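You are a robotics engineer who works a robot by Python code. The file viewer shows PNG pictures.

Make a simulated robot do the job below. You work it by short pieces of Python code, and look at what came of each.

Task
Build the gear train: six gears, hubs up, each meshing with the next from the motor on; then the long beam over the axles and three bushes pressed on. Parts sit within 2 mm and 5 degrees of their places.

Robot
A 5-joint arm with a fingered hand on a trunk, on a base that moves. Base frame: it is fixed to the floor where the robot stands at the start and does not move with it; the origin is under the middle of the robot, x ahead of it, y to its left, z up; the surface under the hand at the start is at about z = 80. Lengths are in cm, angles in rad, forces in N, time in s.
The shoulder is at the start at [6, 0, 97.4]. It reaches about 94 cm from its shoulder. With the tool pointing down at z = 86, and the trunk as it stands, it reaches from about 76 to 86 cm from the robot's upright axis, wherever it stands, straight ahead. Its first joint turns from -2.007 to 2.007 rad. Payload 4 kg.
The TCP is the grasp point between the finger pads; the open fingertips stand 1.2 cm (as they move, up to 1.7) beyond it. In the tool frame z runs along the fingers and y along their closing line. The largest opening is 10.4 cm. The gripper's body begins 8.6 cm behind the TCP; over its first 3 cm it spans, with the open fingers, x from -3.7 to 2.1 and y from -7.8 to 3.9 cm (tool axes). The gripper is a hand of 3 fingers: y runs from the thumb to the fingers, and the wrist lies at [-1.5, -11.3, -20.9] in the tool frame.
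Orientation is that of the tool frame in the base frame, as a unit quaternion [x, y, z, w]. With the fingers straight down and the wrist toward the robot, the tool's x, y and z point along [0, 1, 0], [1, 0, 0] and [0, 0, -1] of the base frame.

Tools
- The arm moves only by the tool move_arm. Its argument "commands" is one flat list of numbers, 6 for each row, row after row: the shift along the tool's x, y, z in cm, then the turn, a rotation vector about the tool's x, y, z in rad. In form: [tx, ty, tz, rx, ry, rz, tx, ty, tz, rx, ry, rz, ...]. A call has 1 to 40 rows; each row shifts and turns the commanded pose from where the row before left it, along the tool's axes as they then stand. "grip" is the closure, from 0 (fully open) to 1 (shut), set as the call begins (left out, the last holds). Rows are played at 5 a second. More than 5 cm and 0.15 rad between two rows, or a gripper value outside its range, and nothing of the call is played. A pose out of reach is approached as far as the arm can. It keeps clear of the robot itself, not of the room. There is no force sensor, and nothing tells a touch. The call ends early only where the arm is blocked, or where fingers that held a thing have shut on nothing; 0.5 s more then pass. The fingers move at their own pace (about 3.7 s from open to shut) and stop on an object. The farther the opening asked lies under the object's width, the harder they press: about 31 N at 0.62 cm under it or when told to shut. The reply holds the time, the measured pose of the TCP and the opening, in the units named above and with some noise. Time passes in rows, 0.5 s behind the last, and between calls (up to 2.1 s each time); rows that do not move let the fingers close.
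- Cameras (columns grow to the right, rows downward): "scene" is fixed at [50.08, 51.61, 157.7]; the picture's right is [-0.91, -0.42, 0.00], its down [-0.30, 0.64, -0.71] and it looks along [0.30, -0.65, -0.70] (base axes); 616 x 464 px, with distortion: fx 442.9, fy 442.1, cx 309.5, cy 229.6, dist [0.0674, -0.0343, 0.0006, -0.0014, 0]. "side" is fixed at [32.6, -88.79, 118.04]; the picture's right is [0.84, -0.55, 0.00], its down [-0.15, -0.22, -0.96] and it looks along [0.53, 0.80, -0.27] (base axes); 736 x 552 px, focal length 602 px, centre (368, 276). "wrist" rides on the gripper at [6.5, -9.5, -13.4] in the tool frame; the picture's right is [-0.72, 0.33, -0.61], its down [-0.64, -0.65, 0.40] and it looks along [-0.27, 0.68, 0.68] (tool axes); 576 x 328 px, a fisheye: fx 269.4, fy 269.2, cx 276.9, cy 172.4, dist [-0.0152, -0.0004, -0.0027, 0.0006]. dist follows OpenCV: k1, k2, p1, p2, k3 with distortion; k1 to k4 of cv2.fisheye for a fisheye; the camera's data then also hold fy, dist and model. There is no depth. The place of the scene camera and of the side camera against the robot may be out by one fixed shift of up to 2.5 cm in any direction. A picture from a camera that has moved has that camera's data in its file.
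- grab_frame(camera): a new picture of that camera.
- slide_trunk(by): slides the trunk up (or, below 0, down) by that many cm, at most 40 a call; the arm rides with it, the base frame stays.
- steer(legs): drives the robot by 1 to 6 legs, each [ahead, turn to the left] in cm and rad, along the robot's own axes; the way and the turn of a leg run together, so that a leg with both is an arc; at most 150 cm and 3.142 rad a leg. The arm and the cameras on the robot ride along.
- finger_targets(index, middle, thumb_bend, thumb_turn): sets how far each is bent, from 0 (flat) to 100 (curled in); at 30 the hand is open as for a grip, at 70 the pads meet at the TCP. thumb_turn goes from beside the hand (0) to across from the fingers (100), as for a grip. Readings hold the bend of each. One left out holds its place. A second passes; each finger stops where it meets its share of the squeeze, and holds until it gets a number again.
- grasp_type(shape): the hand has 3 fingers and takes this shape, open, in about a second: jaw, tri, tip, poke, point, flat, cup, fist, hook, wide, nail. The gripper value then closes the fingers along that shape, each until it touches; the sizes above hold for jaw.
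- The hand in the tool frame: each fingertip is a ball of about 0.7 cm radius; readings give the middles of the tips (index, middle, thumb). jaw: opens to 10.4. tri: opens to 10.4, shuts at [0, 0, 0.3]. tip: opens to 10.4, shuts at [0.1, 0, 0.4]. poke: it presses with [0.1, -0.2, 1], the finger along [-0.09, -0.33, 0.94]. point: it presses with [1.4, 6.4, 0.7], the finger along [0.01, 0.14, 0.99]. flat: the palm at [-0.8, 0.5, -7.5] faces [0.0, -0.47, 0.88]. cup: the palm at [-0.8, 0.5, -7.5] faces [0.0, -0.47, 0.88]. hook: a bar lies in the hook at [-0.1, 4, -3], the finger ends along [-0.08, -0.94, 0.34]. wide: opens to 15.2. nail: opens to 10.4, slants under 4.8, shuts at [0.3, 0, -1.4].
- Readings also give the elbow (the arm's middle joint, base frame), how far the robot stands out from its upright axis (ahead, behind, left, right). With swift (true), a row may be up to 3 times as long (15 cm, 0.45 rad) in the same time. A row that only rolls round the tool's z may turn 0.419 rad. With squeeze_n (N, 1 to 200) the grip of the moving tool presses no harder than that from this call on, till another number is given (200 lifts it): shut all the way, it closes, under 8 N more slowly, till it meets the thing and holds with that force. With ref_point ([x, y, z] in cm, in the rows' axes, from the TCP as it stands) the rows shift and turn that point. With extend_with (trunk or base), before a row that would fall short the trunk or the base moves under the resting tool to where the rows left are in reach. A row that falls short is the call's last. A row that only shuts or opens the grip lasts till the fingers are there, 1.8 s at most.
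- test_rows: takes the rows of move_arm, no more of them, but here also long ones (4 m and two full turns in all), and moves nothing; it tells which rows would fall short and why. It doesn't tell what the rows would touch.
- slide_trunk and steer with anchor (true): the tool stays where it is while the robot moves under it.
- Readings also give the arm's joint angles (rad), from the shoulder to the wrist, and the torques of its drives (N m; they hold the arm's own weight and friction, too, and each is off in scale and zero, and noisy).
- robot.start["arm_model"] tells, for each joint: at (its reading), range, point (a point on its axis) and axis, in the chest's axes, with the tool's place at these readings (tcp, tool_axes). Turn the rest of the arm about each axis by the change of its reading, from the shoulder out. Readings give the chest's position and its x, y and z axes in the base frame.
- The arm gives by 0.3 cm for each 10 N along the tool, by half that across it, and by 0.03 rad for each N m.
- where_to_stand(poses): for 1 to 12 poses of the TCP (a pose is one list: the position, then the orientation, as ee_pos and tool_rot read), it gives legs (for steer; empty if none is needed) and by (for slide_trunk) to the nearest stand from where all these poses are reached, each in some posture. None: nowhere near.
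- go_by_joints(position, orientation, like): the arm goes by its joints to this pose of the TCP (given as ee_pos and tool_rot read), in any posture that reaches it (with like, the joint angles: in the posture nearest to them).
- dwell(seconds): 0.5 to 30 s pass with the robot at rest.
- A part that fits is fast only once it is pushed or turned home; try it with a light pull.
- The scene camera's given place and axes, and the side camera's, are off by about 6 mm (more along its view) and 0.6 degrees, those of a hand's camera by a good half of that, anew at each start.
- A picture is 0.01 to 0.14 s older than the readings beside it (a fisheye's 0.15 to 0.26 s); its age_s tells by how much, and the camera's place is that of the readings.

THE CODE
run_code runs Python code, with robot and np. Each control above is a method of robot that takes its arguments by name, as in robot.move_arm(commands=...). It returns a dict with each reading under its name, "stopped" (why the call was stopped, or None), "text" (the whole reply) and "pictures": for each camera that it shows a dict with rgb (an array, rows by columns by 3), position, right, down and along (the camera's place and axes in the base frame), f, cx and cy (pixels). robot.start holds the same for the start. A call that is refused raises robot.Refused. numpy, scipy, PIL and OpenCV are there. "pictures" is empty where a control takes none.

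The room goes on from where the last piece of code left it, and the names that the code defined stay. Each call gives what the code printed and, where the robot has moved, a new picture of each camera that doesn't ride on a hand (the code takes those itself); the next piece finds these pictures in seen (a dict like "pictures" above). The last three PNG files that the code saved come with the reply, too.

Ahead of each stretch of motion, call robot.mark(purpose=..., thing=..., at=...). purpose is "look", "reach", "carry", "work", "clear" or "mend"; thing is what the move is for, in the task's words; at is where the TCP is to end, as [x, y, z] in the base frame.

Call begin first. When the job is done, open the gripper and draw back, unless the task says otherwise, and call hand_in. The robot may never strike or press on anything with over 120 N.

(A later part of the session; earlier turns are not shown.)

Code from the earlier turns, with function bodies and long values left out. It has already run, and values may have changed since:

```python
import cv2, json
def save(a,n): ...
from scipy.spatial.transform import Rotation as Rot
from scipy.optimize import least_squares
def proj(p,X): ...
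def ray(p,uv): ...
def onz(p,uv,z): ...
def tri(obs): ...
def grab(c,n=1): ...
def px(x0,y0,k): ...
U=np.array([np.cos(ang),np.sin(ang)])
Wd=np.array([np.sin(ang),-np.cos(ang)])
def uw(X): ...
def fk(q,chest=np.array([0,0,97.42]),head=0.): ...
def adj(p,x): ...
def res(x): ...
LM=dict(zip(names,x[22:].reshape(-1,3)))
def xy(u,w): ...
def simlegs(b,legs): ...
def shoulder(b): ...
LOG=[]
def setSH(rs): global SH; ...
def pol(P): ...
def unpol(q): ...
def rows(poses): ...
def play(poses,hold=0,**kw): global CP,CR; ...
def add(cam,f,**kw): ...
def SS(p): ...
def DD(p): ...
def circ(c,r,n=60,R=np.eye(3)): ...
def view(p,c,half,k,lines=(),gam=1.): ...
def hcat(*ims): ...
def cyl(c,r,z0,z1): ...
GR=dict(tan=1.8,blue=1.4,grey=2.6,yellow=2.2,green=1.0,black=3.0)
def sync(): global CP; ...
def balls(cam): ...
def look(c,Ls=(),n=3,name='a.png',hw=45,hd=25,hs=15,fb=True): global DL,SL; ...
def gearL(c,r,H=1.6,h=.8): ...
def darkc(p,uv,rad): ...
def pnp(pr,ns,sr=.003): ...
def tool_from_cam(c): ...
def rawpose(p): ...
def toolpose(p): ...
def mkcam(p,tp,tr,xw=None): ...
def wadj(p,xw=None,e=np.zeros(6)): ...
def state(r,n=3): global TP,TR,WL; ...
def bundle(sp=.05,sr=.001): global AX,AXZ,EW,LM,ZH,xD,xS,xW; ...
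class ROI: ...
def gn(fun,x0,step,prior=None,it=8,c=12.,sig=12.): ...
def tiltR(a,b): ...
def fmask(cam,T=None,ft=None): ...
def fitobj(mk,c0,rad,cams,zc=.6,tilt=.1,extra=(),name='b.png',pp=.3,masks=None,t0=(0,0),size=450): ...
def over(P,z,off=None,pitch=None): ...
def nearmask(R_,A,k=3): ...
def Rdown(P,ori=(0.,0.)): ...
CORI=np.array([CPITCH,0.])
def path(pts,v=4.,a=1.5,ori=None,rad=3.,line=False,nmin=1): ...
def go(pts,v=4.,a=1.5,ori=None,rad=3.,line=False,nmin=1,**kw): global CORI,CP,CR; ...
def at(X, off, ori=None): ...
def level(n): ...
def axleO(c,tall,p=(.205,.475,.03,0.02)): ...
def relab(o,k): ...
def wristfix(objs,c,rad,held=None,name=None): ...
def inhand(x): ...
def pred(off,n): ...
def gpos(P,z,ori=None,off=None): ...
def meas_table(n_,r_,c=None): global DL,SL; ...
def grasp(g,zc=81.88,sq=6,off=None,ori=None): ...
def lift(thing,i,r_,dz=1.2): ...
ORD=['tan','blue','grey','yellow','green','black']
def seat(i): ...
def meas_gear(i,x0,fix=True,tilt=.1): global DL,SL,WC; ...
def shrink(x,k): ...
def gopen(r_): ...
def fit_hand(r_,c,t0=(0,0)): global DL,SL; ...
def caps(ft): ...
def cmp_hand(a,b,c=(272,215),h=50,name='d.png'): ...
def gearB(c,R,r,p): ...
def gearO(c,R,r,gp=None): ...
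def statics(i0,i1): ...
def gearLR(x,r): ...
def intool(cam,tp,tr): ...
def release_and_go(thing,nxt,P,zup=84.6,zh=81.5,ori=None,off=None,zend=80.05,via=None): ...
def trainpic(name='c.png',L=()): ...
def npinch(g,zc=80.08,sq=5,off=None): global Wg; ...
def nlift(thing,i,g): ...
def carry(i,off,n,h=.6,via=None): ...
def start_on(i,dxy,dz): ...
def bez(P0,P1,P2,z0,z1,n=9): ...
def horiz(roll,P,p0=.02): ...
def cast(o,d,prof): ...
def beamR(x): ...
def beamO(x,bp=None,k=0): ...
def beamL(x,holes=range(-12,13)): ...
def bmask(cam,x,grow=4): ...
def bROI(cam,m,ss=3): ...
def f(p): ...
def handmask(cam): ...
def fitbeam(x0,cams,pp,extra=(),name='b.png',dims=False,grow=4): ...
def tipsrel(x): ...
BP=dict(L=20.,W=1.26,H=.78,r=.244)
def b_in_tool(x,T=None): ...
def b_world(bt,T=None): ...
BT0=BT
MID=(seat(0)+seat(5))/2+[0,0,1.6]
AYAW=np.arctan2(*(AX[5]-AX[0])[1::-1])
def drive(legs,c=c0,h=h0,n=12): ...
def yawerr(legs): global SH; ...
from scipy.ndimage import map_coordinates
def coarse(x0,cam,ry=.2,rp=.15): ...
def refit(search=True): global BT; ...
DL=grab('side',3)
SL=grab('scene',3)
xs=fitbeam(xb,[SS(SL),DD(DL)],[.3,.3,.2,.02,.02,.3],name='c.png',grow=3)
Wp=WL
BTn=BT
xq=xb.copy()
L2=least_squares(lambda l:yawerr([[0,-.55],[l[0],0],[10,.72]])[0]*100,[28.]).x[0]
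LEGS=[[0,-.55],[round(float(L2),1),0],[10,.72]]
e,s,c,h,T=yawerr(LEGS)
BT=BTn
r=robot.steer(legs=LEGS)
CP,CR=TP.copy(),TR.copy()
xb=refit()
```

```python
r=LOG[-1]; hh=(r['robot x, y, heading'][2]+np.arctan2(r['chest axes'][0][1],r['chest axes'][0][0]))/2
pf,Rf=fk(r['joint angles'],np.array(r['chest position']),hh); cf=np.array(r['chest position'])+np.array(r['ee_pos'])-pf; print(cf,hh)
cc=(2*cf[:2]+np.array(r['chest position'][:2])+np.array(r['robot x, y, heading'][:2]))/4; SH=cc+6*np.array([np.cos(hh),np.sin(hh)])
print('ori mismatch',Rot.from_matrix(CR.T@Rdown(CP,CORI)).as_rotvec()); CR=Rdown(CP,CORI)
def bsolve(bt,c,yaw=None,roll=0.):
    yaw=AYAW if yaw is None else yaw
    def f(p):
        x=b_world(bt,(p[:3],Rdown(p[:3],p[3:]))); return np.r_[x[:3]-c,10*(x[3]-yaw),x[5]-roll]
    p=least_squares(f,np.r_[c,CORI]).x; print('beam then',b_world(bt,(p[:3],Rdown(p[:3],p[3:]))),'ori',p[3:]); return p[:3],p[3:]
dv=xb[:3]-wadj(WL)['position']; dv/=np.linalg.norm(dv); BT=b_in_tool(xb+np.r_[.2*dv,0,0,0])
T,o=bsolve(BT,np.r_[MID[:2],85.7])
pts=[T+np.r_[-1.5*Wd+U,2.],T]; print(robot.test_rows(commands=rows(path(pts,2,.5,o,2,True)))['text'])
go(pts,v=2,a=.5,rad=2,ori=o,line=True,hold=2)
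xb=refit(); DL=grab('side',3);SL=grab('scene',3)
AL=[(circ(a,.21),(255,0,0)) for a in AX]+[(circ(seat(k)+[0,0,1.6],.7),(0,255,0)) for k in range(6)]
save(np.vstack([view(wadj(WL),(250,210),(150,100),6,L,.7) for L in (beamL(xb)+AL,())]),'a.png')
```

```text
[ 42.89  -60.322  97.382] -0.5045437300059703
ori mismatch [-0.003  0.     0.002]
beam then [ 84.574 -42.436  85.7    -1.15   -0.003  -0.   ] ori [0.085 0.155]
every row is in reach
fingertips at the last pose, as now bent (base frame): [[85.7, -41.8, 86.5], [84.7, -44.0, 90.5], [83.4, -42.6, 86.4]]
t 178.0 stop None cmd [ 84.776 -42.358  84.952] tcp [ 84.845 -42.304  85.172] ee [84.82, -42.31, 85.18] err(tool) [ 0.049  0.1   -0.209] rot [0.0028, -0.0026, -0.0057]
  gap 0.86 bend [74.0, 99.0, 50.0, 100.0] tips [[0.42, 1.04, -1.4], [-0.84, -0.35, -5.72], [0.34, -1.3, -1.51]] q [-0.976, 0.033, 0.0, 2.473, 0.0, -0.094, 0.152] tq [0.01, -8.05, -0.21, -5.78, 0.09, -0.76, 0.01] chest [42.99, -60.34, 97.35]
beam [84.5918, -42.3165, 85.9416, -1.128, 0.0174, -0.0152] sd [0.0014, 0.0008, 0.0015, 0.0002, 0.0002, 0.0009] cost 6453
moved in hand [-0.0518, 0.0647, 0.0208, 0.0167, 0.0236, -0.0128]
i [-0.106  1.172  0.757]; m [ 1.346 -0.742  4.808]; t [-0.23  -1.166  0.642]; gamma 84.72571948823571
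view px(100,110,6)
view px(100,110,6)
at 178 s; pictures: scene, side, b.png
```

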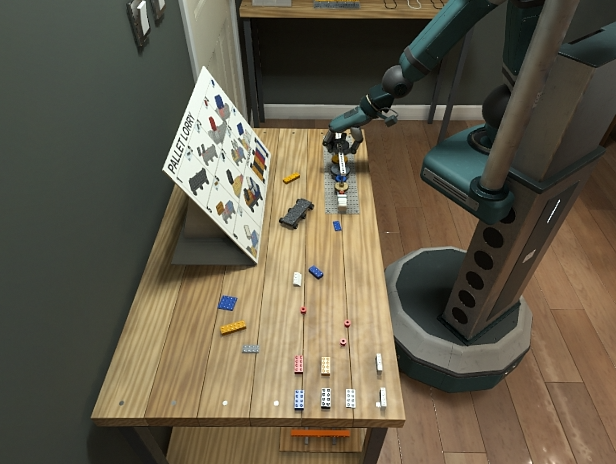

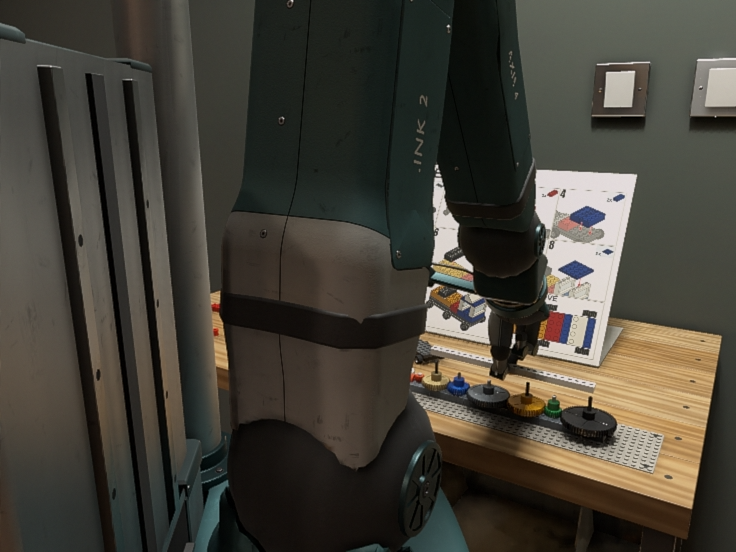

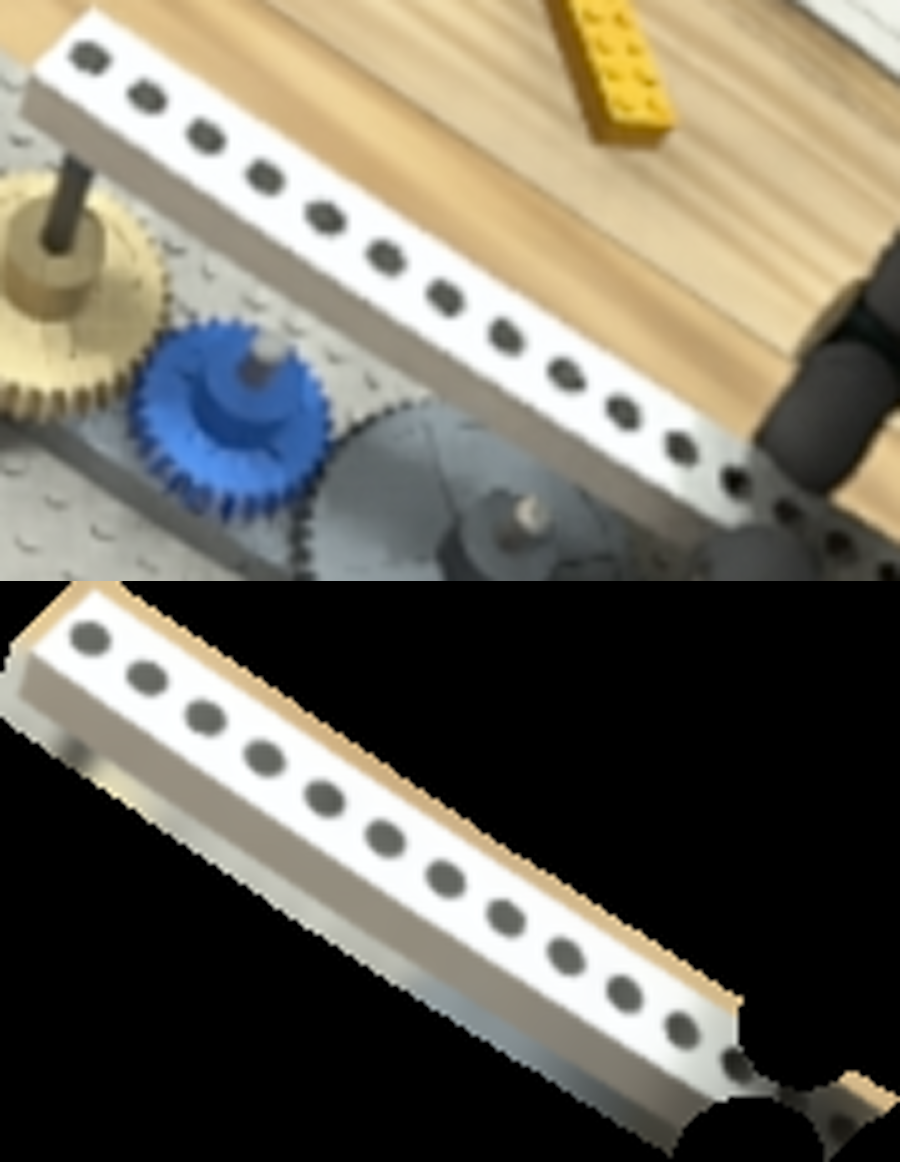

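```python
def wristfix6(objs,xb_,name='c.png',ks=(0,1,2,3),pr=(.15,.004)):
    cam=wadj(WL); m=np.zeros(cam['rgb'].shape[:2],np.uint8)
    for k in ks:
        Q=np.vstack([circ(seat(k)+[0,0,z],rr) for z,rr in((.2,GR[ORD[k]]+.1),(.8,GR[ORD[k]]+.1),(AX[k][2]-seat(k)[2],.3))]); cv2.fillConvexPoly(m,cv2.convexHull((proj(cam,Q)*16).astype(np.int32)),1,8,4)
    m=(cv2.dilate(m,np.ones((9,9),np.uint8))>0)&~fmask(cam)
    if xb_ is not None: m&=~bmask(cam,xb_,4)
    R_=bROI(cam,m,2); c=(seat(1)+[0,0,1.5])
    def f(x):
        Rc=Rot.from_rotvec(x[3:]).as_matrix(); return R_.resid(R_.layers(objs,o=c+Rc@(cam['position']-c)+x[:3],Rc=Rc))
    x,sd,cs=gn(f,np.zeros(6),[.03]*3+[.003]*3,[pr[0]/5]*3+[pr[1]/5]*3,it=8); save(R_.show(700),name); print('wrist fix',x.round(4).tolist())
    Rc=Rot.from_rotvec(x[3:]).as_matrix(); return wadj(WL,None,np.r_[c+Rc@(TP-c)+x[:3]-TP,x[3:]])
ARMX=436
hm0=handmask
def handmask(cam):
    m=hm0(cam)
    if cam['rgb'].shape[1]==736: m[:368,:ARMX-8]=True; m[:,:ARMX-18]=True
    return m
def holes(x):
    for k,s in ((0,-9.6),(3,2.4),(5,9.6)):
        d=x[:3]+beamR(x)@[s,0,0]-AX[k]; print('a%d u %.3f w %.3f z %.3f'%(k+1,d[:2]@U,d[:2]@Wd,d[2]),end=' | ')
    print()
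ST=statics(0,5)
WC=wristfix6(statics(0,3),xb)
x0=b_world(BT,WC['T']); holes(x0)
ex=[relab(o,4) for o in ST]
x3=fitbeam(x0,[WC,DD(DL),SS(SL)],[.3,.3,.3,.03,.03,.02],extra=ex,grow=3); holes(x3)
x2=fitbeam(x3,[DD(DL),SS(SL)],[.3,.3,.3,.03,.03,.002],extra=ex,grow=3,name='d.png'); holes(x2)
save(np.vstack([view(WC,(250,210),(150,100),4,L,.7) for L in (beamL(x3)+AL,())]),'a.png')
```

```text
wrist fix [-0.1545, 0.0262, -0.0184, 0.002, 0.0, -0.0002]
a1 u -0.280 w -0.182 z 1.293 | a4 u -0.014 w -0.184 z 1.063 | a6 u 0.146 w -0.186 z 0.925 | 
beam [84.5926, -42.2209, 85.7121, -1.1163, 0.034, 0.0012] sd [0.001, 0.0007, 0.001, 0.0002, 0.0001, 0.0008] cost 13110
a1 u -0.220 w -0.180 z 1.236 | a4 u 0.189 w -0.189 z 0.828 | a6 u 0.434 w -0.195 z 0.583 | 
beam [84.5913, -42.245, 85.6794, -1.1133, 0.0299, 0.0016] sd [0.0018, 0.0019, 0.0012, 0.0003, 0.0002, 0.0014] cost 5633
a1 u -0.260 w -0.159 z 1.164 | a4 u 0.185 w -0.168 z 0.805 | a6 u 0.451 w -0.174 z 0.590 | 
view px(100,110,4)
view px(100,110,4)
at 178 s; pictures: c.png, d.png, a.png
```

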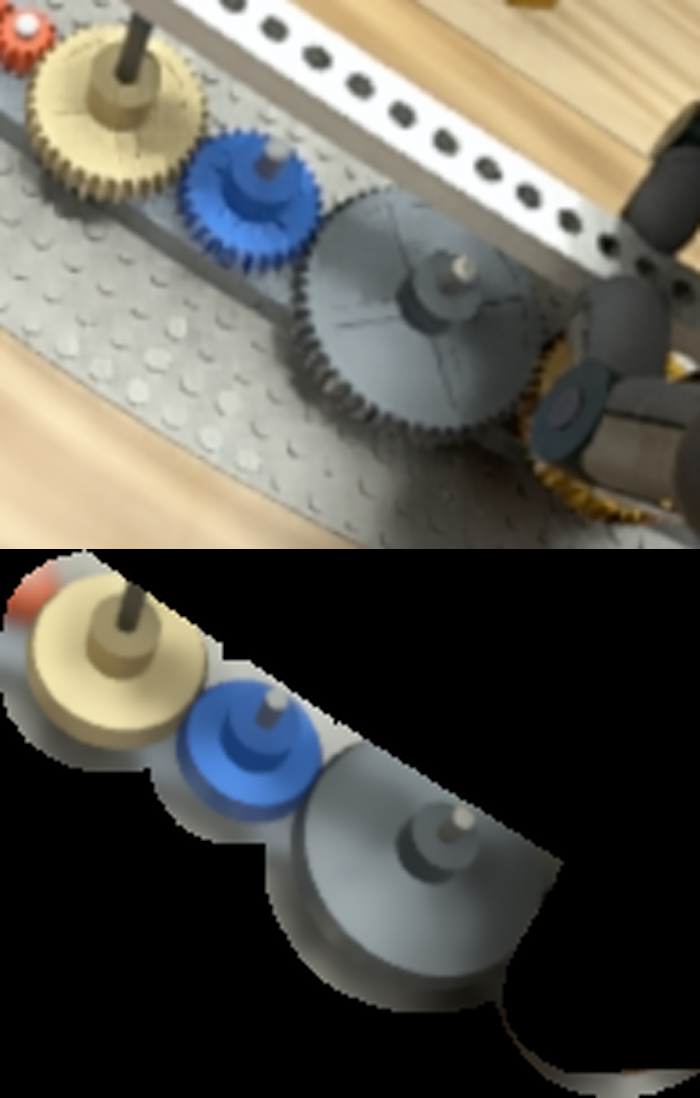

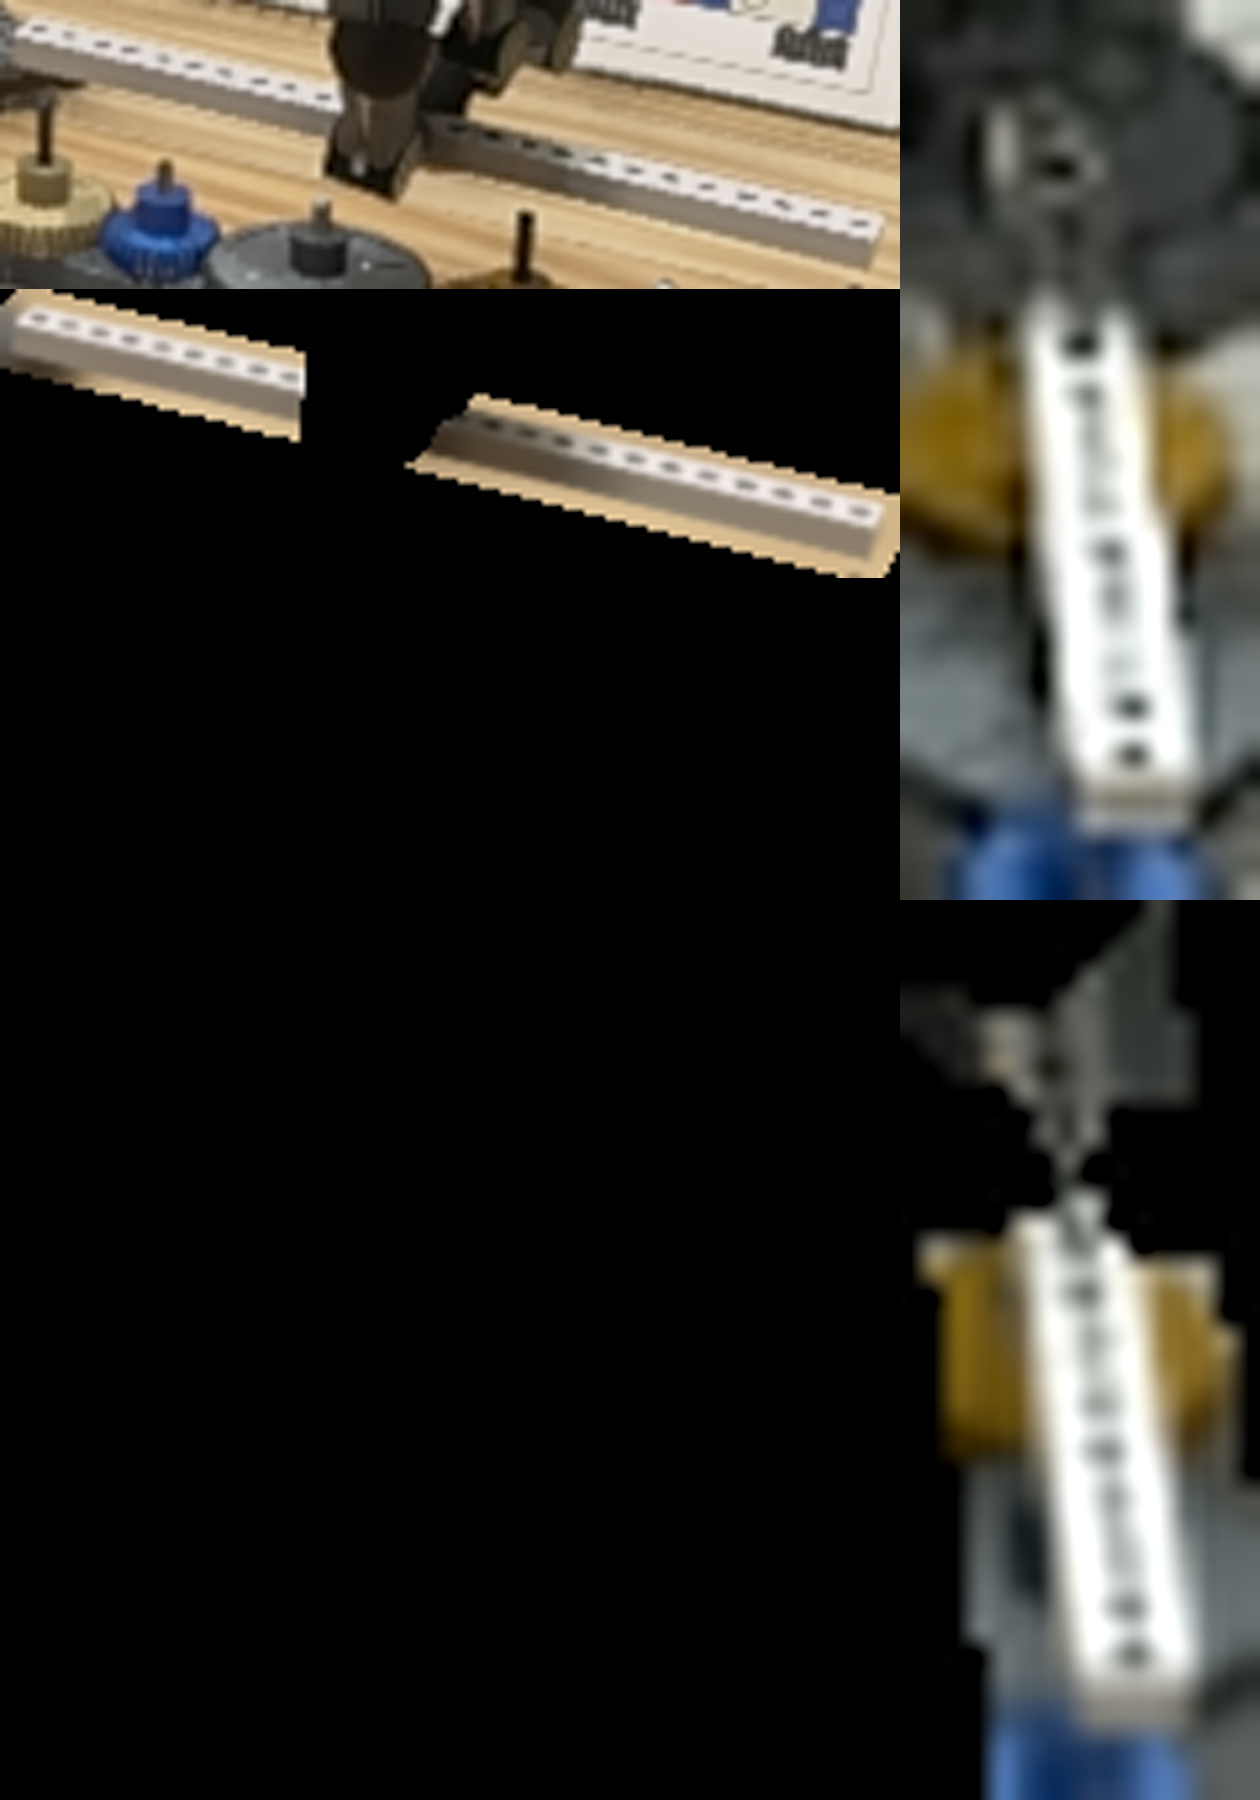

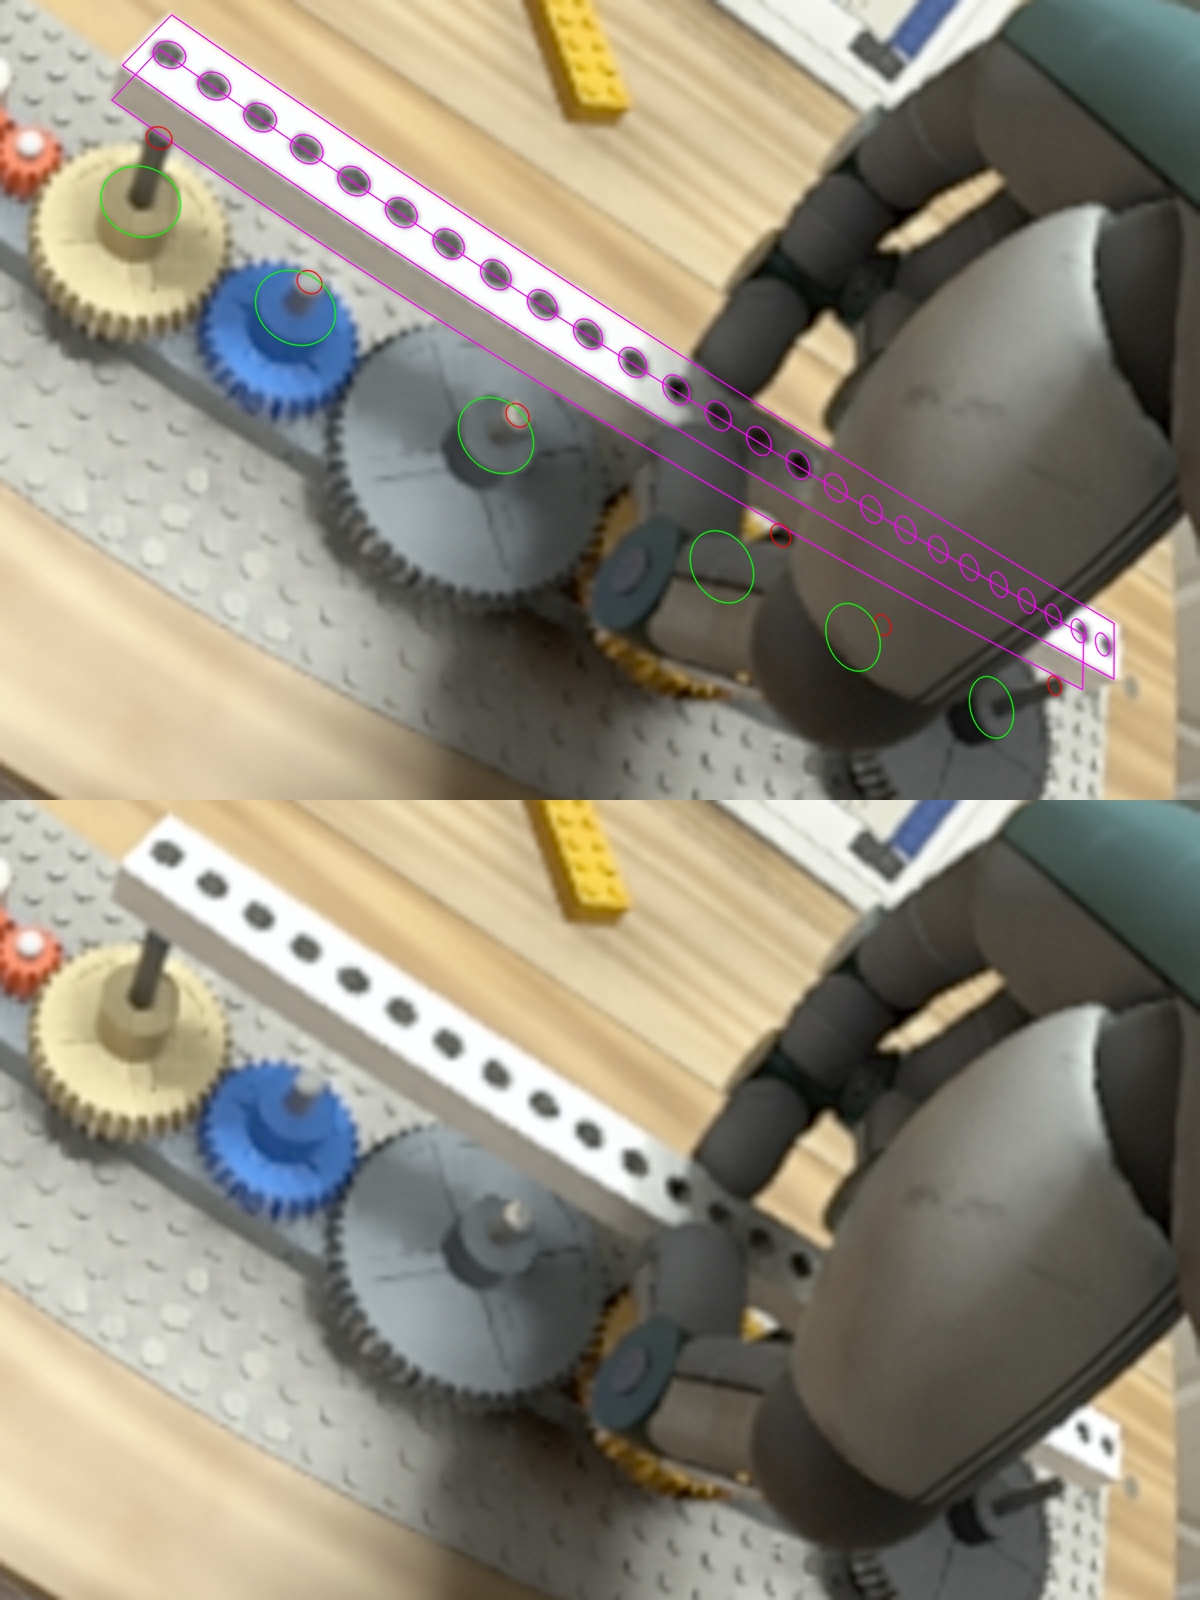

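```python
def meas_beam(x0=None,show=True):
    global DL,SL,WC,BT,BTC
    DL=grab('side',3);SL=grab('scene',3)
    if x0 is None:
        x0=b_world(BTC,(CP,CR))
    x2=fitbeam(x0,[DD(DL),SS(SL)],[.3,.3,.3,.03,.03,.002],extra=ex,grow=4,name='d.png'); holes(x2)
    WC=wristfix6(statics(0,3),x2)
    x3=fitbeam(x2,[WC,DD(DL),SS(SL)],[.3,.3,.3,.03,.03,.02],extra=ex,grow=3); holes(x3)
    BTC=b_in_tool(x3,(CP,CR)); BT=b_in_tool(x3,WC['T'])
    im=[np.vstack([view(WC,(250,210),(150,100),3,L,.7) for L in (beamL(x3)+AL,())]),np.vstack([view(DD(DL),MID+[0,0,1],(100,55),5,L,.7) for L in (beamL(x3)+AL,())])]
    save(hcat(*im),'a.png'); return x3
xm=(2*x3+x2)/3; BTC=b_in_tool(xm,(CP,CR))
T,o=bsolve(BTC,np.r_[MID[:2],84.8+.57+.28])
go([T],v=.15,a=.1,ori=o,nmin=3,hold=2)
x3=meas_beam()
```

```text
beam then [ 84.574 -42.436  85.65   -1.15    0.058  -0.   ] ori [0.084 0.193]
t 179.1 stop None cmd [ 84.744 -42.554  84.895] tcp [ 84.777 -42.48   84.964] ee [84.77, -42.47, 84.97] err(tool) [ 0.069  0.059 -0.056] rot [0.0023, -0.0016, -0.0056]
  gap 0.86 bend [74.0, 99.0, 50.0, 100.0] tips [[0.42, 1.04, -1.4], [-0.84, -0.35, -5.72], [0.34, -1.3, -1.51]] q [-0.969, 0.035, 0.0, 2.482, 0.0, -0.103, 0.19] tq [-0.18, -8.0, 0.01, -5.39, 0.06, -0.78, -0.02] chest [42.99, -60.34, 97.35]
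beam [84.5327, -42.4589, 85.5516, -1.1508, 0.0545, 0.0001] sd [0.0017, 0.0018, 0.0012, 0.0002, 0.0002, 0.0013] cost 6196
a1 u -0.043 w 0.018 z 1.272 | a4 u -0.047 w 0.000 z 0.618 | a6 u -0.050 w -0.011 z 0.226 | 
wrist fix [-0.0773, -0.0204, -0.0014, 0.0013, -0.0009, -0.0015]
beam [84.5822, -42.4584, 85.5583, -1.153, 0.0573, 0.0001] sd [0.001, 0.0006, 0.0009, 0.0001, 0.0001, 0.0009] cost 11576
a1 u 0.024 w 0.040 z 1.306 | a4 u -0.008 w 0.020 z 0.618 | a6 u -0.027 w 0.008 z 0.206 | 
view px(100,110,3)
view px(100,110,3)
view px(408,328,5)
view px(408,328,5)
at 179 s; pictures: scene, side, d.png, c.png, a.png
```

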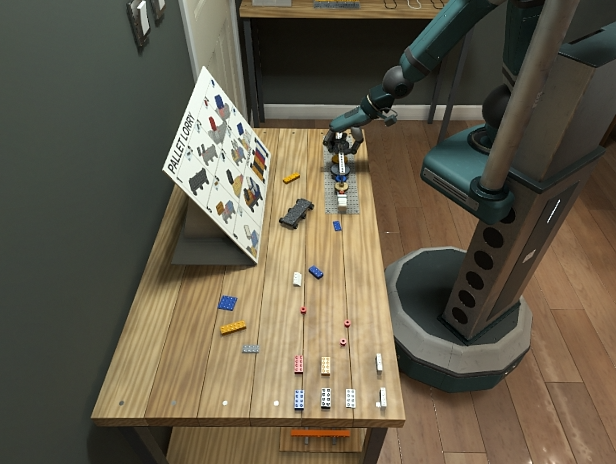

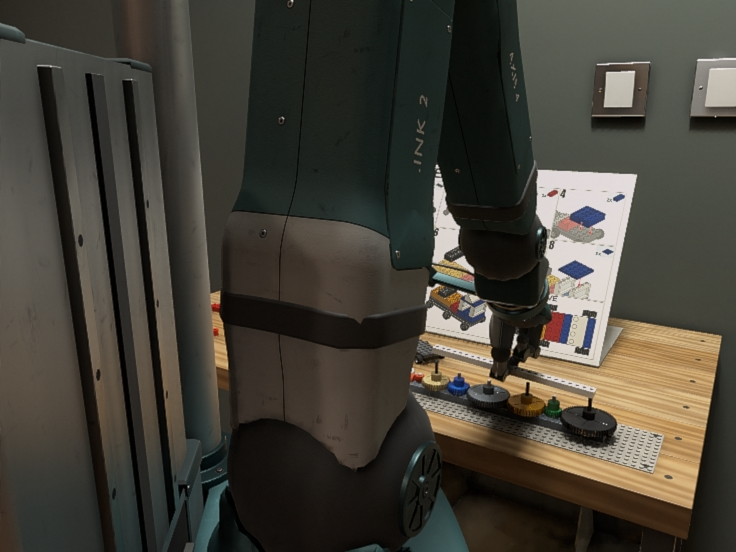

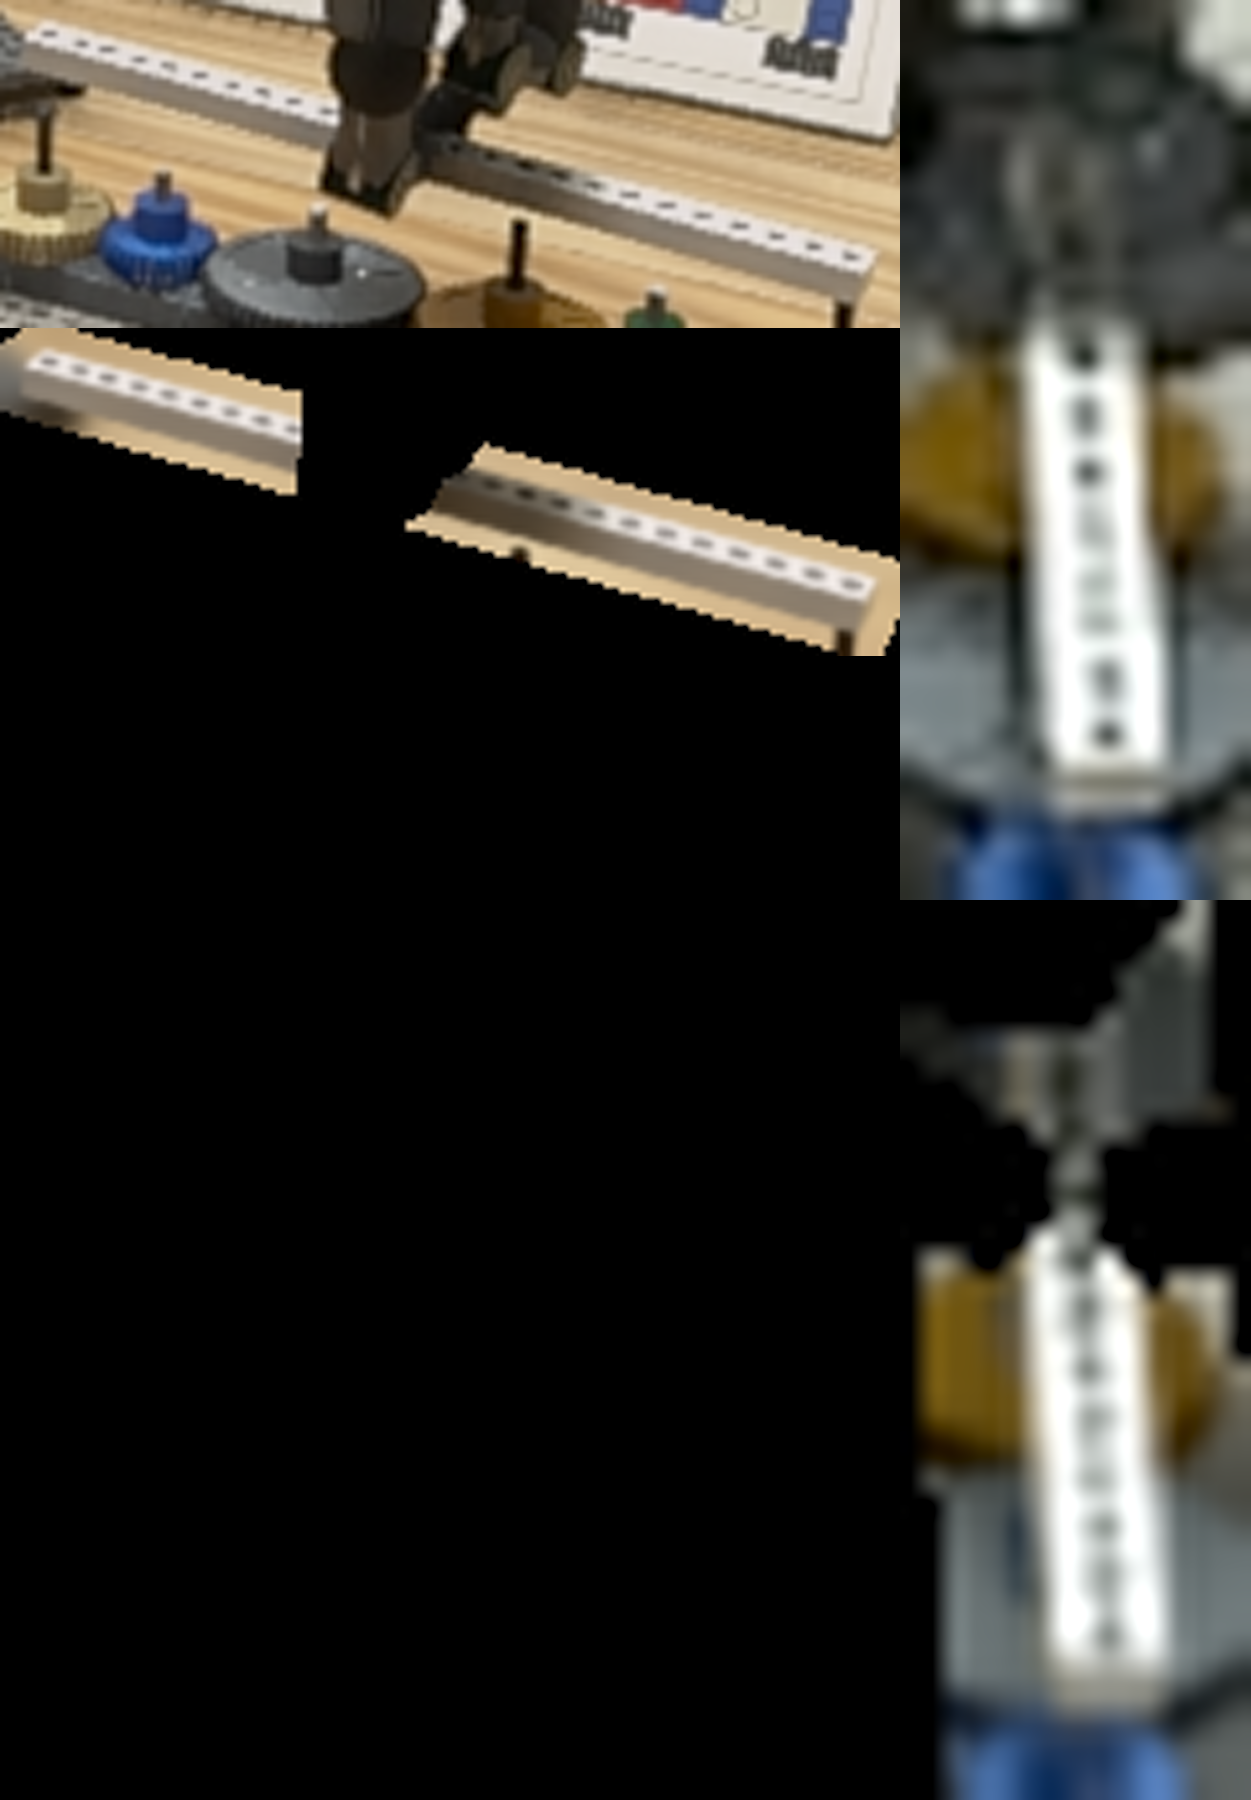

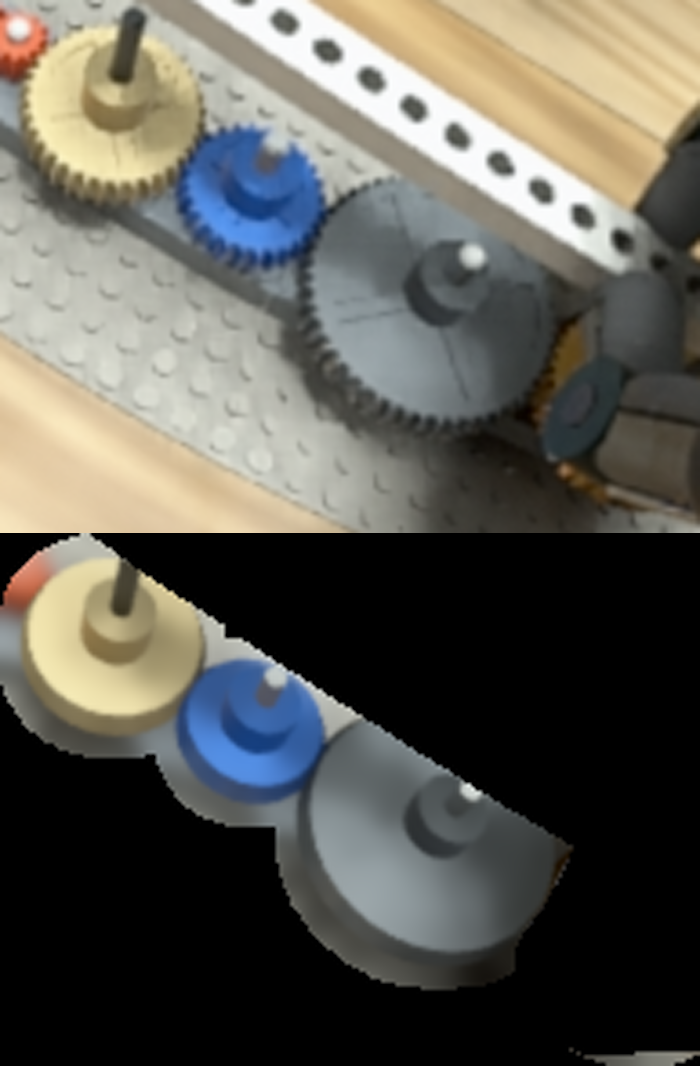

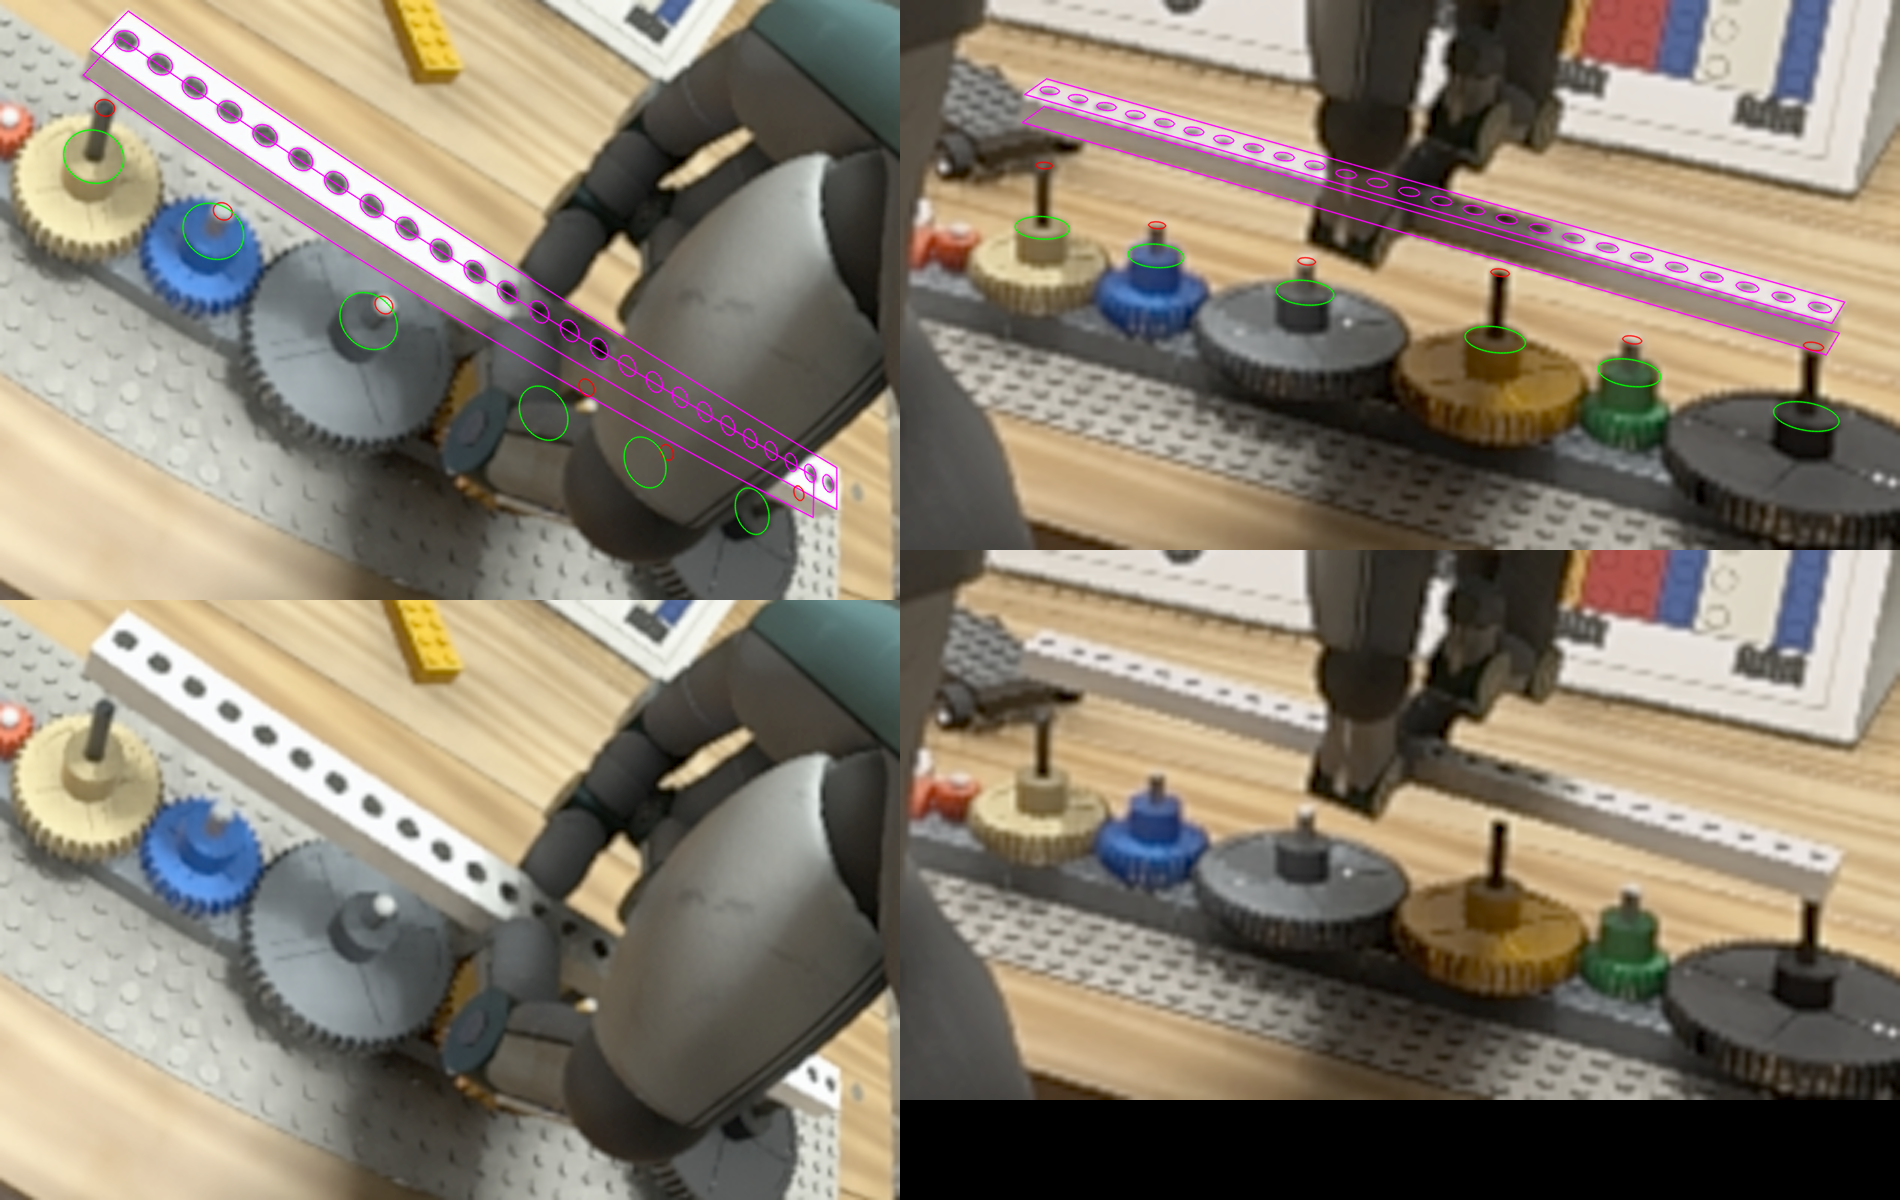

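```python
go([CP+np.r_[.025*U-.01*Wd,-.5]],v=.15,a=.12,hold=1)
x3=meas_beam()
```

```text
t 180.5 stop None cmd [ 84.763 -42.535  84.395] tcp [ 84.905 -42.476  84.271] ee [84.92, -42.5, 84.24] err(tool) [-0.005  0.144  0.136] rot [0.0019, -0.0023, -0.0056]
  gap 0.86 bend [74.0, 99.0, 50.0, 100.0] tips [[0.42, 1.04, -1.4], [-0.84, -0.35, -5.72], [0.34, -1.3, -1.51]] q [-0.969, 0.054, 0.0, 2.484, 0.0, -0.126, 0.188] tq [0.01, -8.11, -0.28, -5.38, 0.04, -0.83, -0.01] chest [42.99, -60.34, 97.35]
beam [84.5502, -42.4746, 84.9518, -1.1539, 0.0479, -0.0078] sd [0.0017, 0.0018, 0.0012, 0.0002, 0.0002, 0.0014] cost 6185
a1 u -0.003 w 0.037 z 0.609 | a4 u -0.046 w 0.022 z 0.034 | a6 u -0.071 w 0.014 z -0.310 | 
wrist fix [-0.1419, 0.0093, 0.0847, -0.0021, 0.0004, -0.0026]
beam [84.6406, -42.4226, 84.9319, -1.147, 0.0539, -0.0098] sd [0.001, 0.0007, 0.0009, 0.0001, 0.0001, 0.0009] cost 13484
a1 u 0.034 w 0.029 z 0.646 | a4 u 0.075 w 0.012 z 0.000 | a6 u 0.099 w 0.002 z -0.388 | 
view px(100,110,3)
view px(100,110,3)
view px(408,328,5)
view px(408,328,5)
at 181 s; pictures: scene, side, d.png, c.png, a.png
```

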